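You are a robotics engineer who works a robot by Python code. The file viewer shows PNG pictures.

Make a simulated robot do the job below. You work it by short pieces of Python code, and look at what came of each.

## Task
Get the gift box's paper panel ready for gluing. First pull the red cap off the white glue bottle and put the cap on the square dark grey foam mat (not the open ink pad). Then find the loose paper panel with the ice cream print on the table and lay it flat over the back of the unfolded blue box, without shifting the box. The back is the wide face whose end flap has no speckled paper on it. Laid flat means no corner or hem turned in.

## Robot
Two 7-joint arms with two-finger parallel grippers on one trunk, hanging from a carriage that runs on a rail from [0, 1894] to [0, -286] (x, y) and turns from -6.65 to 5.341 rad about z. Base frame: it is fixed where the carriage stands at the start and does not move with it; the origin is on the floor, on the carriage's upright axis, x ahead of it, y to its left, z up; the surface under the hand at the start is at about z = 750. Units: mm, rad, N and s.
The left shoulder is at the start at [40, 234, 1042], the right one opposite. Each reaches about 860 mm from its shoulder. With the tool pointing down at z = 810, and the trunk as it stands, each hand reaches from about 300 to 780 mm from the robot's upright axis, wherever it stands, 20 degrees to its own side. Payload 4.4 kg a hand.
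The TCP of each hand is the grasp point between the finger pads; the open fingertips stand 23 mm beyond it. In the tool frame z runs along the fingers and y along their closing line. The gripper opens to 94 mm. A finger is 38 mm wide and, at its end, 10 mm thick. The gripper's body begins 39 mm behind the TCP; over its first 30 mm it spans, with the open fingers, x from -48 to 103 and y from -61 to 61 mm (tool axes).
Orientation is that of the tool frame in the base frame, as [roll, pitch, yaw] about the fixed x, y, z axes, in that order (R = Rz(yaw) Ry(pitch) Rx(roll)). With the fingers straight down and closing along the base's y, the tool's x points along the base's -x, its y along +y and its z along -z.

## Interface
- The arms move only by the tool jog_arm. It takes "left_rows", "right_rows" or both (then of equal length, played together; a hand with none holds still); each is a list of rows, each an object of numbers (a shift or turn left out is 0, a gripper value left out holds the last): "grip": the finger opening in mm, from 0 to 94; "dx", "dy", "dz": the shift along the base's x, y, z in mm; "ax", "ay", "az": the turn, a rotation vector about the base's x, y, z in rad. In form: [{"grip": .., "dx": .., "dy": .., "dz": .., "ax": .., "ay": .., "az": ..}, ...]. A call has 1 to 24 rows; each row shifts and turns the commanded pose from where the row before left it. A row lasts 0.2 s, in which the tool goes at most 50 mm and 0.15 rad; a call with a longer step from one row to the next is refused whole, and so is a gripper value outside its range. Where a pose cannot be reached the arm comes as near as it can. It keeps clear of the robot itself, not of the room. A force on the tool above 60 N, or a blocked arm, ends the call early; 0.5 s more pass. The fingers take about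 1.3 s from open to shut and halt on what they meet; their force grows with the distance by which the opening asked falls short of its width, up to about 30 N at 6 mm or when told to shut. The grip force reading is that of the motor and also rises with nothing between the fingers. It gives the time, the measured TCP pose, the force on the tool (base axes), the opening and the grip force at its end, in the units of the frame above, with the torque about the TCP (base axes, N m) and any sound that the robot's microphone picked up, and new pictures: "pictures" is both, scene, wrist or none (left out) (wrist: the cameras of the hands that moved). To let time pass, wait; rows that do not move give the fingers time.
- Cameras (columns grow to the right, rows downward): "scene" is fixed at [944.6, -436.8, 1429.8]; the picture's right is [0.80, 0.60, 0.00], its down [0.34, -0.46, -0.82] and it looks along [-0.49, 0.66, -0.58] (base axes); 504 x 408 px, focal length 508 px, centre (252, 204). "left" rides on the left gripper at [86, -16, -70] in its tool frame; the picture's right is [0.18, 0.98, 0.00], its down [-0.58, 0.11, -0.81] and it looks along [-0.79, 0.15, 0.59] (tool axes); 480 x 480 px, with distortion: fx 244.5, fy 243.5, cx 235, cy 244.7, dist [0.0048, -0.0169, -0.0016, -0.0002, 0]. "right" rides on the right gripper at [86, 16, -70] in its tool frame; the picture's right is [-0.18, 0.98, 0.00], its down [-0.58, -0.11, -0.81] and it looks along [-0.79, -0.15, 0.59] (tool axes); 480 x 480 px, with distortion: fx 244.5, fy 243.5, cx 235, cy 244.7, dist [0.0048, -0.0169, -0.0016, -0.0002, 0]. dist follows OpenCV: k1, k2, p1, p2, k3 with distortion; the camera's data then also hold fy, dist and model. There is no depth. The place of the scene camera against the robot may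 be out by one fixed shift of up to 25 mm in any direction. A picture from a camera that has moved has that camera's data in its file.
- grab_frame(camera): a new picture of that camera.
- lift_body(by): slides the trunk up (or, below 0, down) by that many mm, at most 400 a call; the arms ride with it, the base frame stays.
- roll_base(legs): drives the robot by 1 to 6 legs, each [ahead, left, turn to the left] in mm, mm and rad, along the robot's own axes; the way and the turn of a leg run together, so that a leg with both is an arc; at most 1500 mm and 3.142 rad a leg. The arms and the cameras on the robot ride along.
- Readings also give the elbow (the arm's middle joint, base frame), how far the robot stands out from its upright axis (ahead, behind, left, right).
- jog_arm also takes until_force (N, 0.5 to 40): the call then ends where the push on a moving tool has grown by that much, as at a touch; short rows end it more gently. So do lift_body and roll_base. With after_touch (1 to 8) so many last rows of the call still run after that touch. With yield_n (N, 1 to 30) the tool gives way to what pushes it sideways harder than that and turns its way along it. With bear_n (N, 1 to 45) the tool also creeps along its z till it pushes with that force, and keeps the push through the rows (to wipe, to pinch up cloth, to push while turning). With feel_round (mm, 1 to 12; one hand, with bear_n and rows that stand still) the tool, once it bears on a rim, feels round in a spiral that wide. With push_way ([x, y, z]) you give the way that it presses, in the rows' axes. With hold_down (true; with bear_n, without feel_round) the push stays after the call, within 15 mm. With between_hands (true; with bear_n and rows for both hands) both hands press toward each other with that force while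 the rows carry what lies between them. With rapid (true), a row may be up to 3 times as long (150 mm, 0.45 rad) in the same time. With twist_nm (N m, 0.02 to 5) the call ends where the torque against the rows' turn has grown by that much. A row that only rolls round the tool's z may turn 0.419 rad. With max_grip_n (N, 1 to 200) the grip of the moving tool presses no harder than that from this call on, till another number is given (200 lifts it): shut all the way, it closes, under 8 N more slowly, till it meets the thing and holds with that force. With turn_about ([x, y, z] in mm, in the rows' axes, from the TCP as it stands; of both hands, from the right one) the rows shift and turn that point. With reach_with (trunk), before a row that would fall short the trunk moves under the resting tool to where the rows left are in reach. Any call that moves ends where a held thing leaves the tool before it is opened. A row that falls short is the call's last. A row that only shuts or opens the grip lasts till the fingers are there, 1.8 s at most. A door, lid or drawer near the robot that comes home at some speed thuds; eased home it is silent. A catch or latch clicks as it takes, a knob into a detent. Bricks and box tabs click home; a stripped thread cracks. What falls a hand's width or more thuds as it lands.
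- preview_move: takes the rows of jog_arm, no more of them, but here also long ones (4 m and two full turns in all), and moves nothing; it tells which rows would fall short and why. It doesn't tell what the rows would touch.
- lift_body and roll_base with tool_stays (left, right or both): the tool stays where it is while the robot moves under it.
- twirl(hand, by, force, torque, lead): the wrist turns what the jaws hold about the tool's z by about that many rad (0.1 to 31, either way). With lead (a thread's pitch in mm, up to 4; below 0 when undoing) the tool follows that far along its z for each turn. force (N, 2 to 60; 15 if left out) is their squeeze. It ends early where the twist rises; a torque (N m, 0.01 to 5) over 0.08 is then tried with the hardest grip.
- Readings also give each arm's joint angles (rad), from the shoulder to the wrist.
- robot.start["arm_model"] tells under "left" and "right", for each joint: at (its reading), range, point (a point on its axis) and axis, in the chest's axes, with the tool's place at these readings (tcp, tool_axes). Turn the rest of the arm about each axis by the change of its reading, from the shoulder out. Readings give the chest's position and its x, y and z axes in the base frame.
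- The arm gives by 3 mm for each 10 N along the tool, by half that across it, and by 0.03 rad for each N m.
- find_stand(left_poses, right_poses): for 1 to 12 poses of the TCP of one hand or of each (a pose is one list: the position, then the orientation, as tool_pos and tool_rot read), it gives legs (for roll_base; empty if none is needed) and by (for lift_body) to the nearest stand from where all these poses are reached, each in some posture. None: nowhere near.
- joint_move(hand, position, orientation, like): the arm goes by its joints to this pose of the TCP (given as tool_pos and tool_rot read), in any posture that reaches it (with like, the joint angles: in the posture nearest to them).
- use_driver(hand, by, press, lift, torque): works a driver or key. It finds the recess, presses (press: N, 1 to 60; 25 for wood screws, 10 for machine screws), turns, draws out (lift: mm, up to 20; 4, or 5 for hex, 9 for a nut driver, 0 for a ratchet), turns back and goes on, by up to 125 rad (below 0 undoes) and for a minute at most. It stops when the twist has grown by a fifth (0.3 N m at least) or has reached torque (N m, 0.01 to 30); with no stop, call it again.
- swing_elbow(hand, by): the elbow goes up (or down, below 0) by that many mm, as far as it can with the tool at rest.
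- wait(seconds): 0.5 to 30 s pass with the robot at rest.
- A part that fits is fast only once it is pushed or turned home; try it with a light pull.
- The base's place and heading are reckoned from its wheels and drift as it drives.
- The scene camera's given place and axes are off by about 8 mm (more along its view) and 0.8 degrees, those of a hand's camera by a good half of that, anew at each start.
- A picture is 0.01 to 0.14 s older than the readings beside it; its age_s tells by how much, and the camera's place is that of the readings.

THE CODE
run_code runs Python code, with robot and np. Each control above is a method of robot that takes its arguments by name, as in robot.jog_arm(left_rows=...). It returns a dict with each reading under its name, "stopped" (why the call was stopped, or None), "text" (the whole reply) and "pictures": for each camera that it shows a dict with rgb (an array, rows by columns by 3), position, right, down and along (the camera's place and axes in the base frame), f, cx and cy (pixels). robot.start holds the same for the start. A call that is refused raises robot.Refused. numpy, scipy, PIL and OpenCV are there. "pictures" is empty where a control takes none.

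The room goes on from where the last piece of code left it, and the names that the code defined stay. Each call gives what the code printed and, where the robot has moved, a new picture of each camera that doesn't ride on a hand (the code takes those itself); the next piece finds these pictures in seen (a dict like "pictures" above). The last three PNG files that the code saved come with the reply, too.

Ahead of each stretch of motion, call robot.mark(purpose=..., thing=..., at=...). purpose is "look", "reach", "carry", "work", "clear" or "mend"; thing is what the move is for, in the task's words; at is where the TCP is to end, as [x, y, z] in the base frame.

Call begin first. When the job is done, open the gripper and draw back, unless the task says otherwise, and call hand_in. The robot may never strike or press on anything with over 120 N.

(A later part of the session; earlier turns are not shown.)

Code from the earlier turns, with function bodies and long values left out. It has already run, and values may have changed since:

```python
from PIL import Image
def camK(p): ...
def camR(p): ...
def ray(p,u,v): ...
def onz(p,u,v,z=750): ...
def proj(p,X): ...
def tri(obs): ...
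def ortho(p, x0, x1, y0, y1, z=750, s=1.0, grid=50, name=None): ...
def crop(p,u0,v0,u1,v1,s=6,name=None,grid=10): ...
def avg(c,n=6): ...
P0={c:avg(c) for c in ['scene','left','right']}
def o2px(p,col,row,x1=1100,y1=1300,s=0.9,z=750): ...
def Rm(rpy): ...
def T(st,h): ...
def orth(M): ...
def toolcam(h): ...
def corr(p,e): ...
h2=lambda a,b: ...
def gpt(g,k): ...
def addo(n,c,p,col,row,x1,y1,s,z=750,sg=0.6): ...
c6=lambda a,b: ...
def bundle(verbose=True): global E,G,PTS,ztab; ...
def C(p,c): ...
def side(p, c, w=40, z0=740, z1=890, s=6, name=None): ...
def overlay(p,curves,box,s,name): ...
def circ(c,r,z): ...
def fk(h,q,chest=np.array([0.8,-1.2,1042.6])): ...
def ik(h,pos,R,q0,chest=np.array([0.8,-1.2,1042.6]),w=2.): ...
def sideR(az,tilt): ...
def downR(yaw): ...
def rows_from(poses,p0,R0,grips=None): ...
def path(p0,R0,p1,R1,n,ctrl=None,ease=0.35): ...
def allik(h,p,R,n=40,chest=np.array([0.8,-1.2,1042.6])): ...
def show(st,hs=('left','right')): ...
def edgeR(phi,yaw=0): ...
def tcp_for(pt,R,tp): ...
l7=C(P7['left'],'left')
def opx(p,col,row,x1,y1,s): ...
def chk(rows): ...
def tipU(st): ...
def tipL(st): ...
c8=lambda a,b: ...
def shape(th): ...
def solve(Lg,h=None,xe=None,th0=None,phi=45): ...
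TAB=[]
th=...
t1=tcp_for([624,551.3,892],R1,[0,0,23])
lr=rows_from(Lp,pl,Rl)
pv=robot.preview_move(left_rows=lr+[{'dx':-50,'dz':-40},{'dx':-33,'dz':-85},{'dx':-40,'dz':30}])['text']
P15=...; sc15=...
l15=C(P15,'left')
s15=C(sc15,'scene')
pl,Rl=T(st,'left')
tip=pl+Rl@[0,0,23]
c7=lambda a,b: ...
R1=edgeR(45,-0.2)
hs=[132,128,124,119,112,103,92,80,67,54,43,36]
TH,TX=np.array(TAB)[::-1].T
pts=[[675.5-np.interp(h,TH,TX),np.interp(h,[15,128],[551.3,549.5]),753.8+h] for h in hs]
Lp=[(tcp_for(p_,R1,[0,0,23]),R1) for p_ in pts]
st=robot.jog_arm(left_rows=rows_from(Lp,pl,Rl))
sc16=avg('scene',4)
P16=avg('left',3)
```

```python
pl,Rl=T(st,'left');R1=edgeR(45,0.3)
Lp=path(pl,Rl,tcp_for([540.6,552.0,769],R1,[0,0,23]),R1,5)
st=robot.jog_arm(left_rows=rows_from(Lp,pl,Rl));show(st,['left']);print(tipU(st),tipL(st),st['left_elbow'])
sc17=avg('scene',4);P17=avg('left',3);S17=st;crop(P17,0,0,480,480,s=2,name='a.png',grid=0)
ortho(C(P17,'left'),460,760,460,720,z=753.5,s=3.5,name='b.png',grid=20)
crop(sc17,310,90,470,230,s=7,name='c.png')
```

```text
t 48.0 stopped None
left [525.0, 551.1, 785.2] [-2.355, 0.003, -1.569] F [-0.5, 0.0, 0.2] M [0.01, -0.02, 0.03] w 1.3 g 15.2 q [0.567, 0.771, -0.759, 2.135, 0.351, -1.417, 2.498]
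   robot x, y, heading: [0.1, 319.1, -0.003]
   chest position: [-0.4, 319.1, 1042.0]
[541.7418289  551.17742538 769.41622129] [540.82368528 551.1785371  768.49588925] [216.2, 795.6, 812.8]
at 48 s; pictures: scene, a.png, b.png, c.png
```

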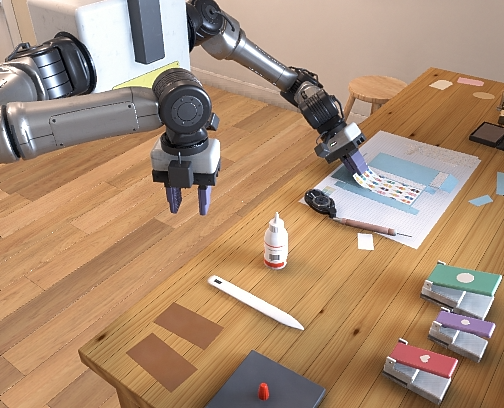

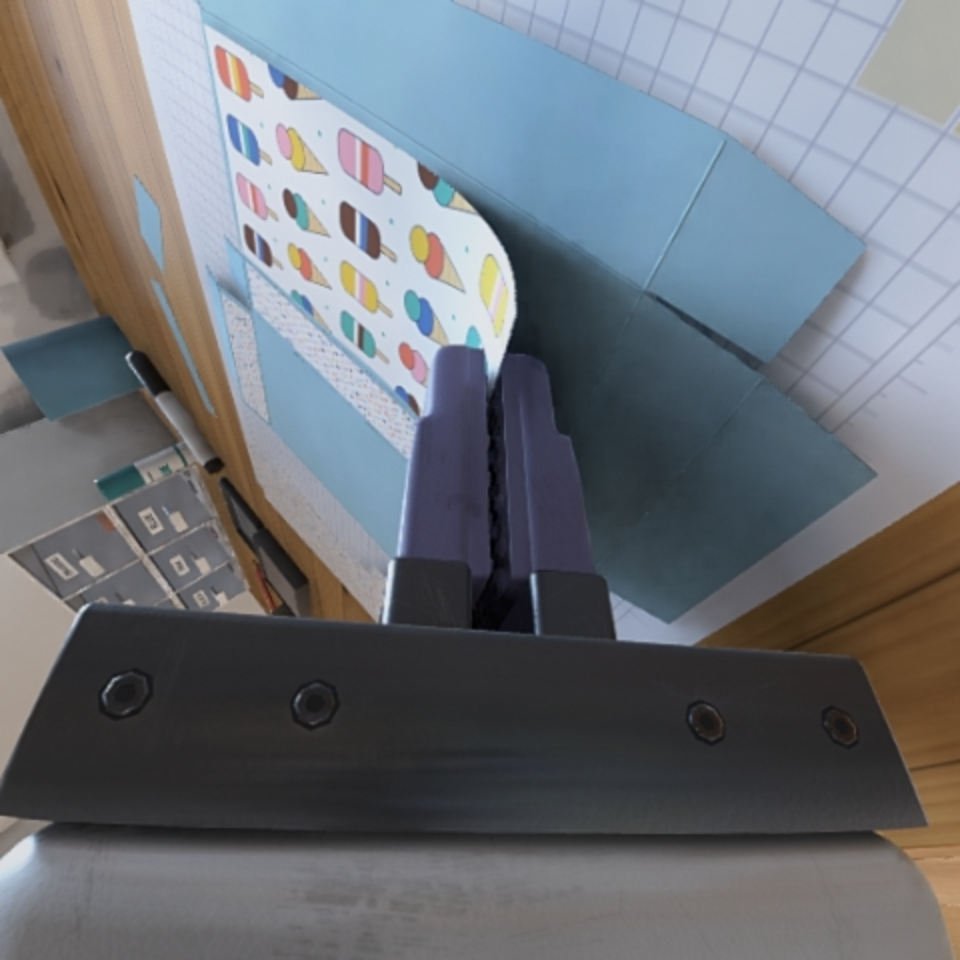

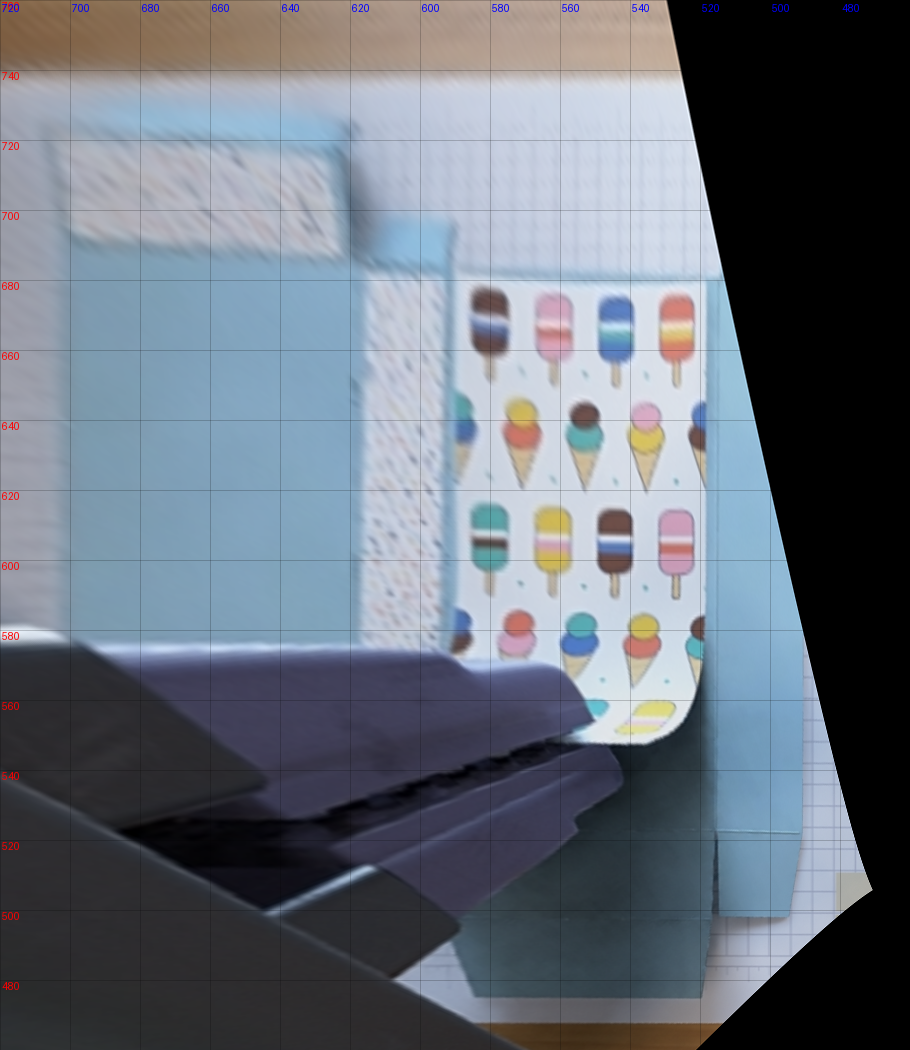

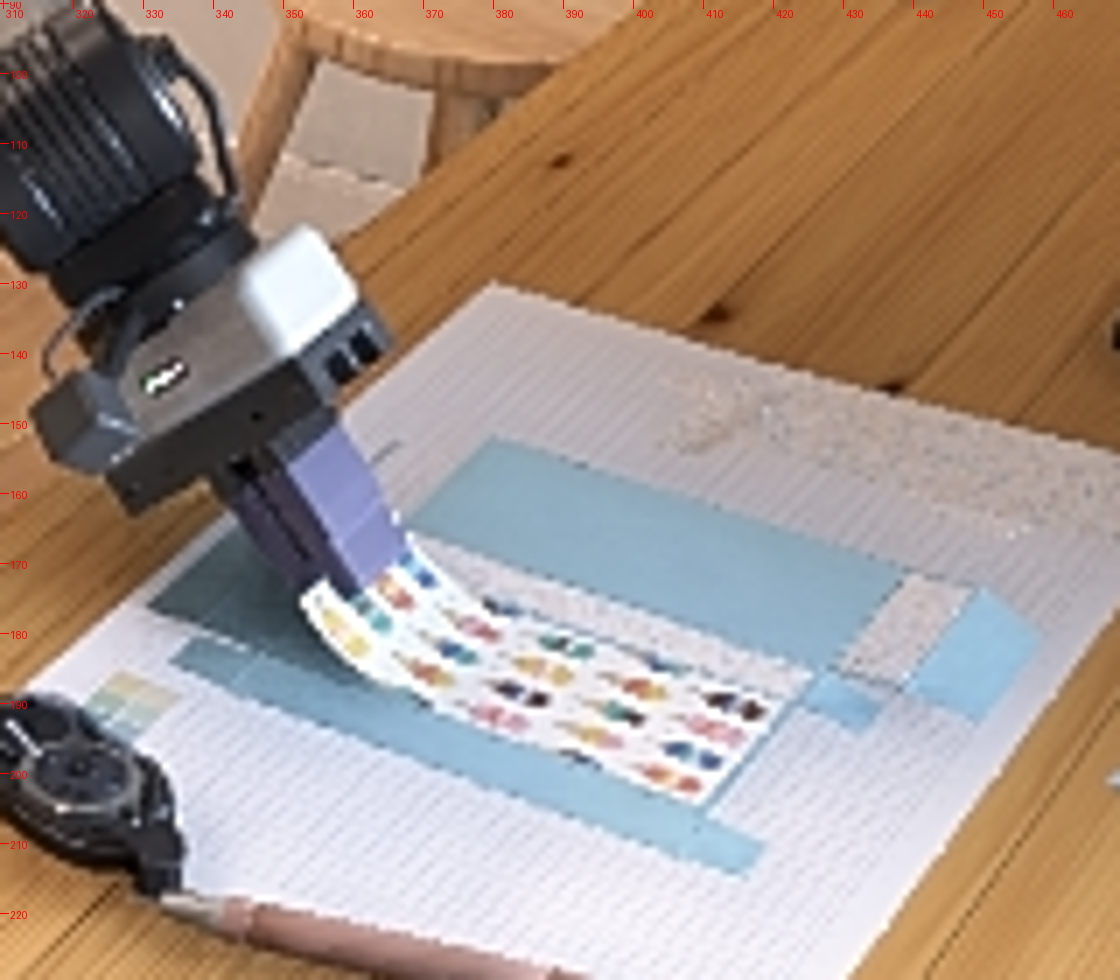

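```python
robot.mark(purpose='clear',thing='paper panel on the back of the box',at=[480,551,815])
st=robot.jog_arm(left_rows=[{'grip':14}]);show(st,['left']);print(tipU(st),tipL(st))
P18=avg('left',1);crop(P18,0,0,480,480,s=2,name='c.png',grid=0)
if st['stopped'] is None and st['left_gripper_width']>10 and abs(st['left_ft_force'][2])<2.5:
    st=robot.jog_arm(left_rows=[{'dx':a,'dz':b} for a,b in [(-2,.3),(-3,.5),(-4,.7),(-4,1),(-5,2),(-7,5),(-10,10),(-10,10)]]);show(st,['left']);print(tipU(st),tipL(st))
    P19=avg('left',3);crop(P19,0,0,480,480,s=2,name='a.png',grid=0)
    ortho(C(P19,'left'),460,760,460,720,z=753.5,s=3.5,name='b.png',grid=20)
```

```text
t 48.8 stopped None
left [525.1, 551.3, 785.2] [-2.355, 0.003, -1.569] F [0.4, 0.4, 0.6] M [0.0, 0.01, -0.02] w 13.5 g 0.0 q [0.567, 0.771, -0.759, 2.135, 0.353, -1.417, 2.498]
   robot x, y, heading: [0.1, 319.1, -0.003]
   chest position: [-0.4, 319.2, 1042.0]
[546.15004125 551.37220885 773.7347024 ] [536.61547293 551.38375364 764.17740814]
t 50.9 stopped None
left [479.2, 550.9, 814.2] [-2.355, 0.003, -1.569] F [-1.2, -1.2, 1.0] M [0.01, 0.0, -0.02] w 13.5 g 0.0 q [0.545, 0.826, -0.733, 2.307, 0.377, -1.532, 2.552]
   robot x, y, heading: [0.1, 319.1, -0.003]
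   chest position: [-1.0, 318.8, 1043.6]
[500.25004125 550.97220885 802.7347024 ] [490.71547293 550.98375364 793.17740814]
at 51 s; pictures: scene, c.png, a.png, b.png
```

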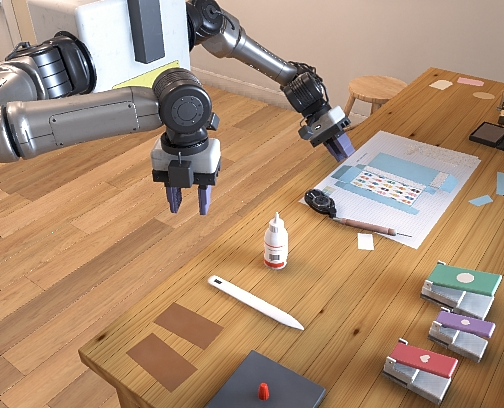

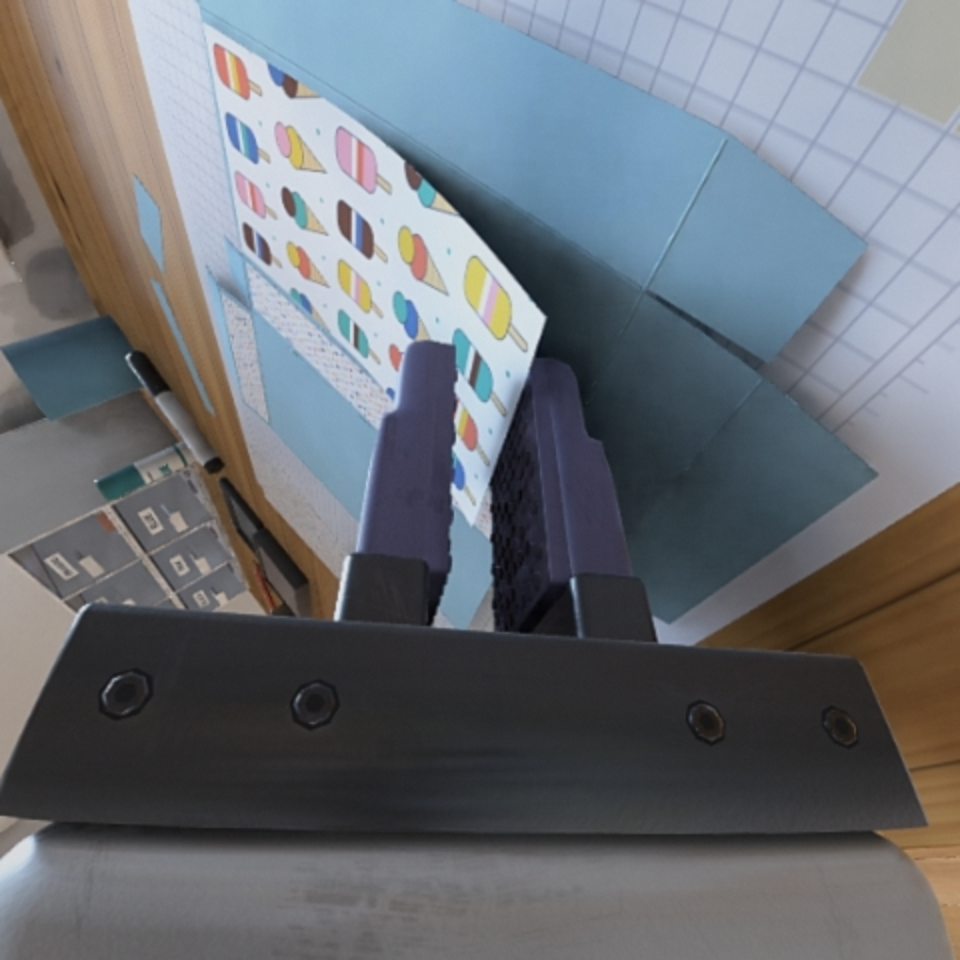

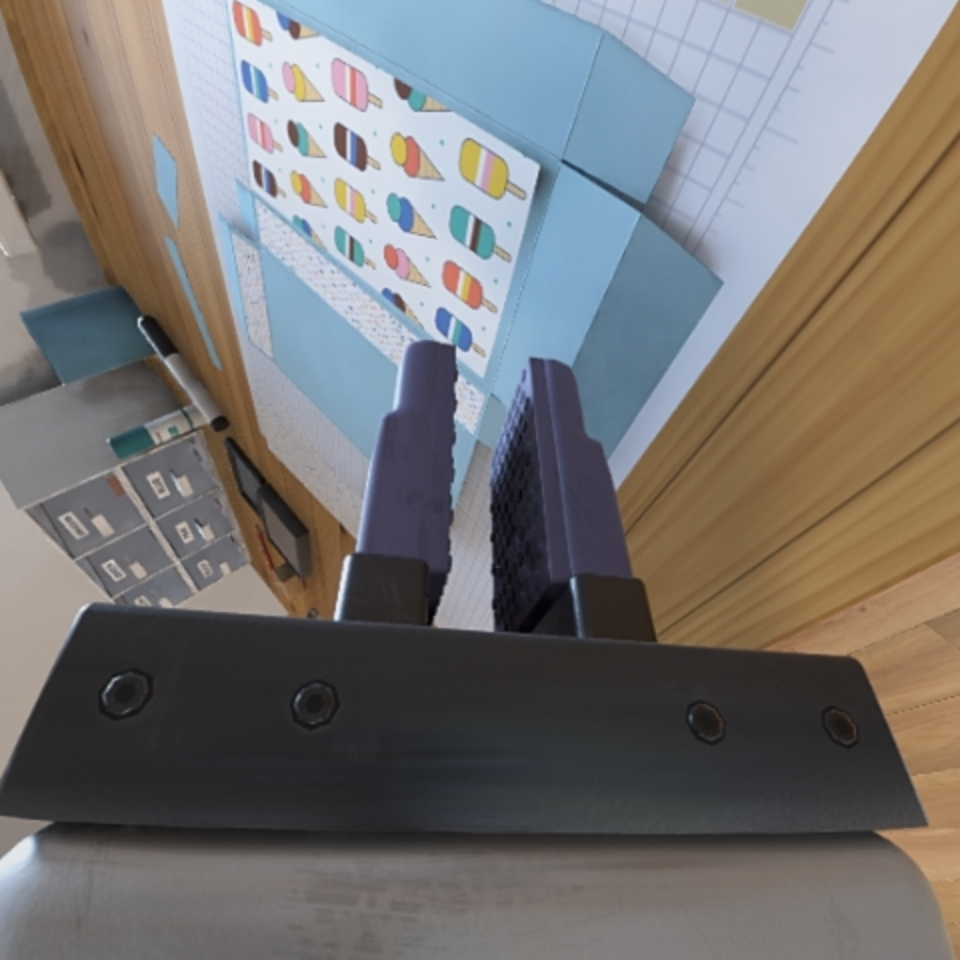

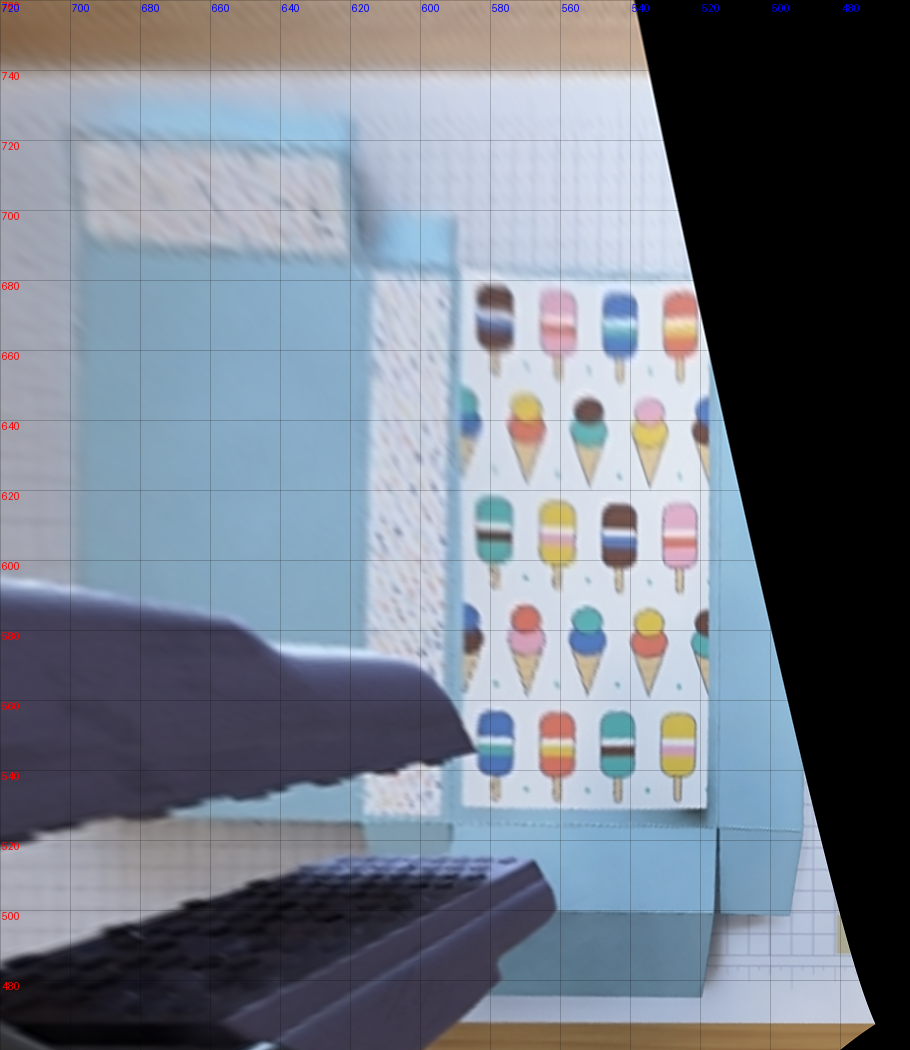

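```python
pl,Rl=T(st,'left');t1=np.array([455,551,950.])
robot.mark(purpose='clear',thing='paper panel on the back of the box',at=t1.tolist())
st=robot.jog_arm(left_rows=rows_from(path(pl,Rl,t1,Rl,7),pl,Rl,[None]+[94]*6));show(st)
scF=avg('scene',6);PF=avg('left',3)
ortho(C(PF,'left'),440,760,440,740,z=753.5,s=3,name='a.png',grid=20)
a=crop(P0['scene'],180,60,504,408,s=2,grid=0);b=crop(scF,180,60,504,408,s=2,grid=0)
W=Image.new('RGB',(a.width*2,a.height));W.paste(a,(0,0));W.paste(b,(a.width,0));W.save('b.png')
d=dict(scF);d['rgb']=np.clip(np.abs(scF['rgb'].astype(int)-P0['scene']['rgb'])*3,0,255).astype(np.uint8);crop(d,0,0,504,408,s=2,name='c.png',grid=0)
```

```text
t 52.6 stopped None
left [454.7, 551.2, 950.5] [-2.353, 0.004, -1.571] F [0.2, 0.2, 0.4] M [0.03, 0.01, 0.03] w 93.9 g 0.1 q [0.838, 0.789, -0.597, 2.449, 0.702, -1.894, 2.571]
right [470.0, 38.2, 960.1] [-3.141, -0.005, 2.093] F [0.2, 0.0, 0.6] M [0.0, 0.02, 0.0] w 35.3 g 0.0 q [1.838, 0.993, -1.676, 1.97, -1.386, 1.623, -1.121]
   robot x, y, heading: [0.0, 319.1, -0.003]
   chest position: [0.9, 319.2, 1040.8]
at 53 s; pictures: scene, a.png, b.png, c.png
```

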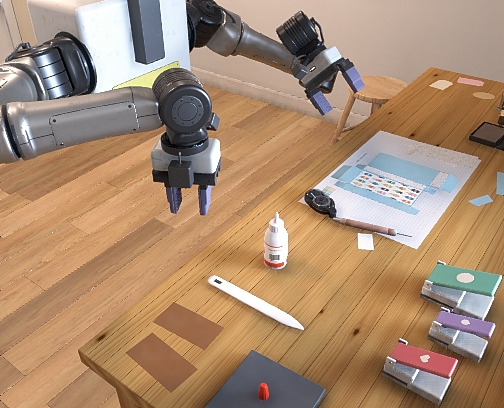

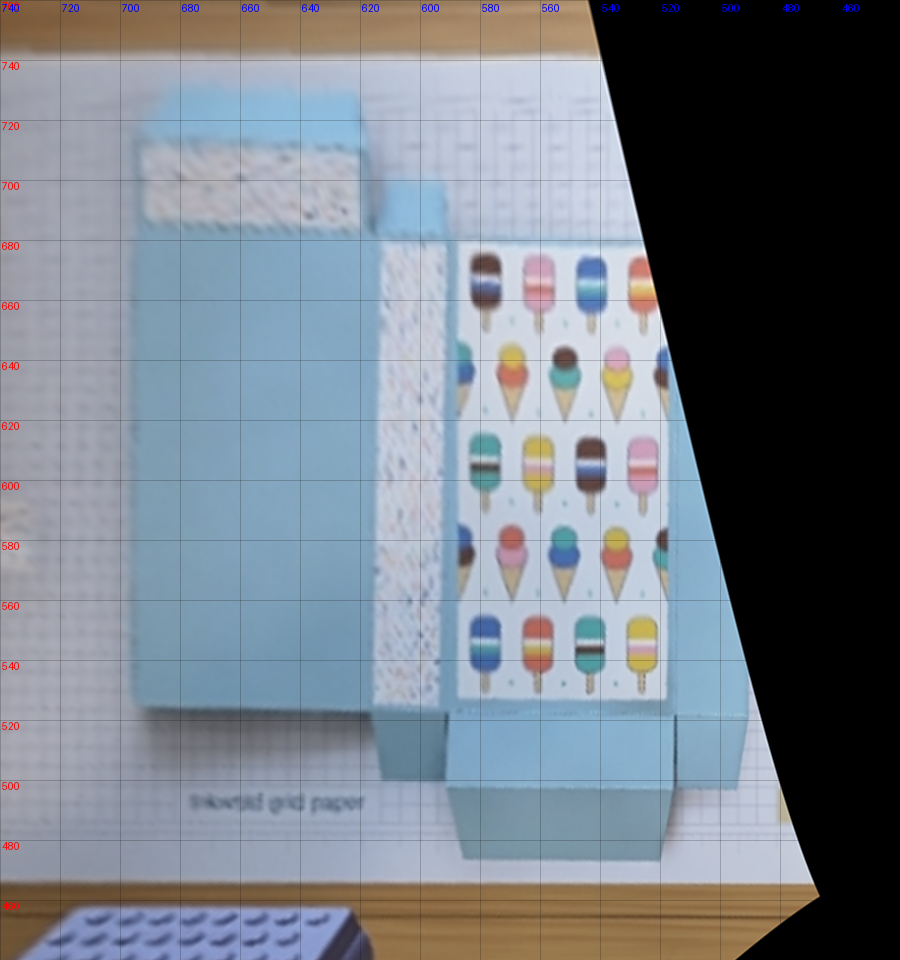

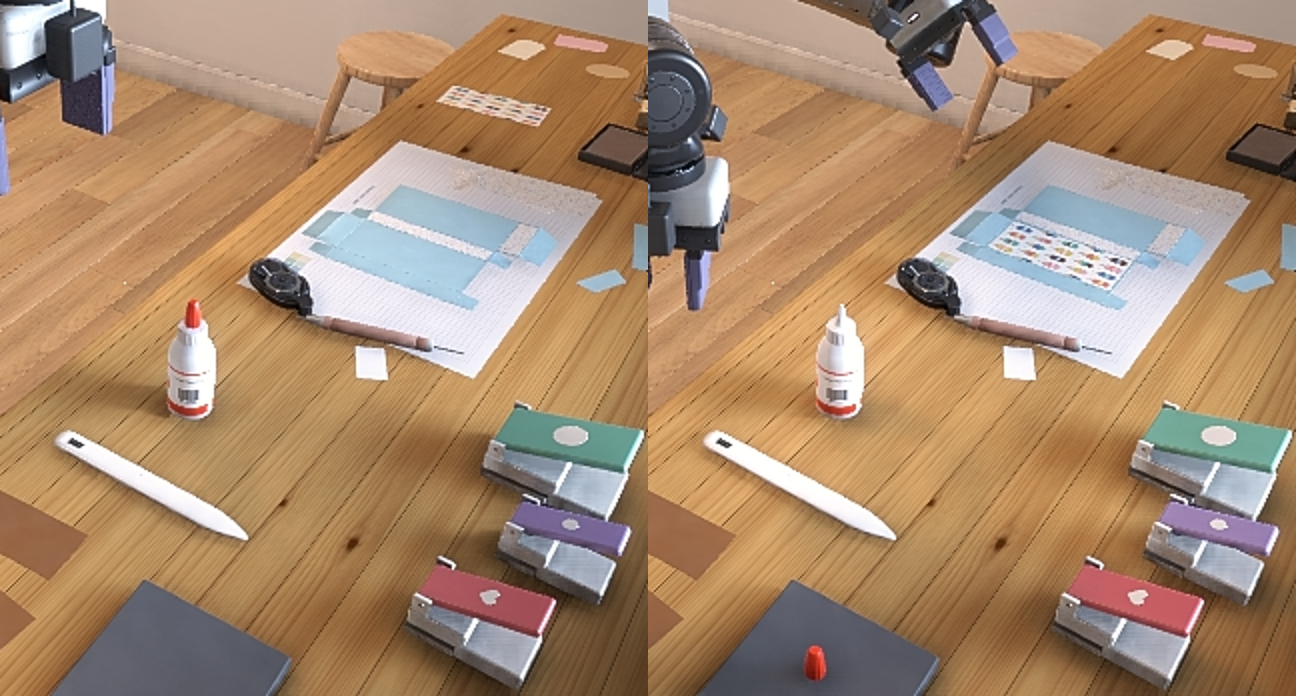

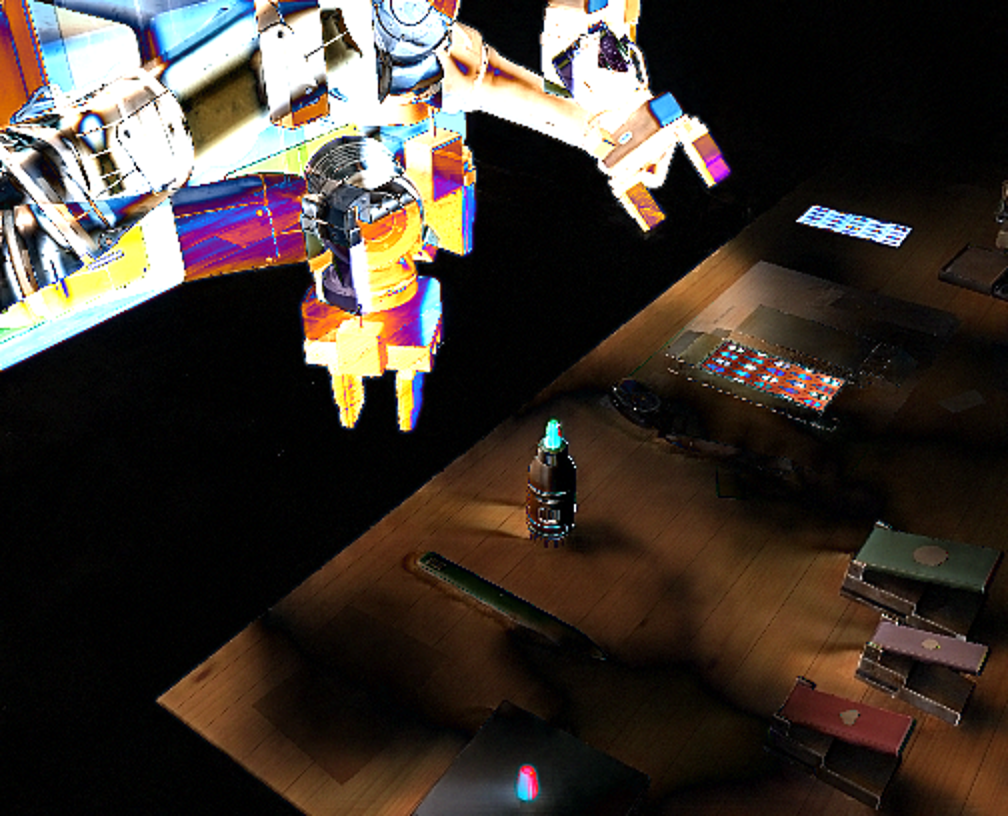

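Request:
hand_in()

```text
Handed in.
```

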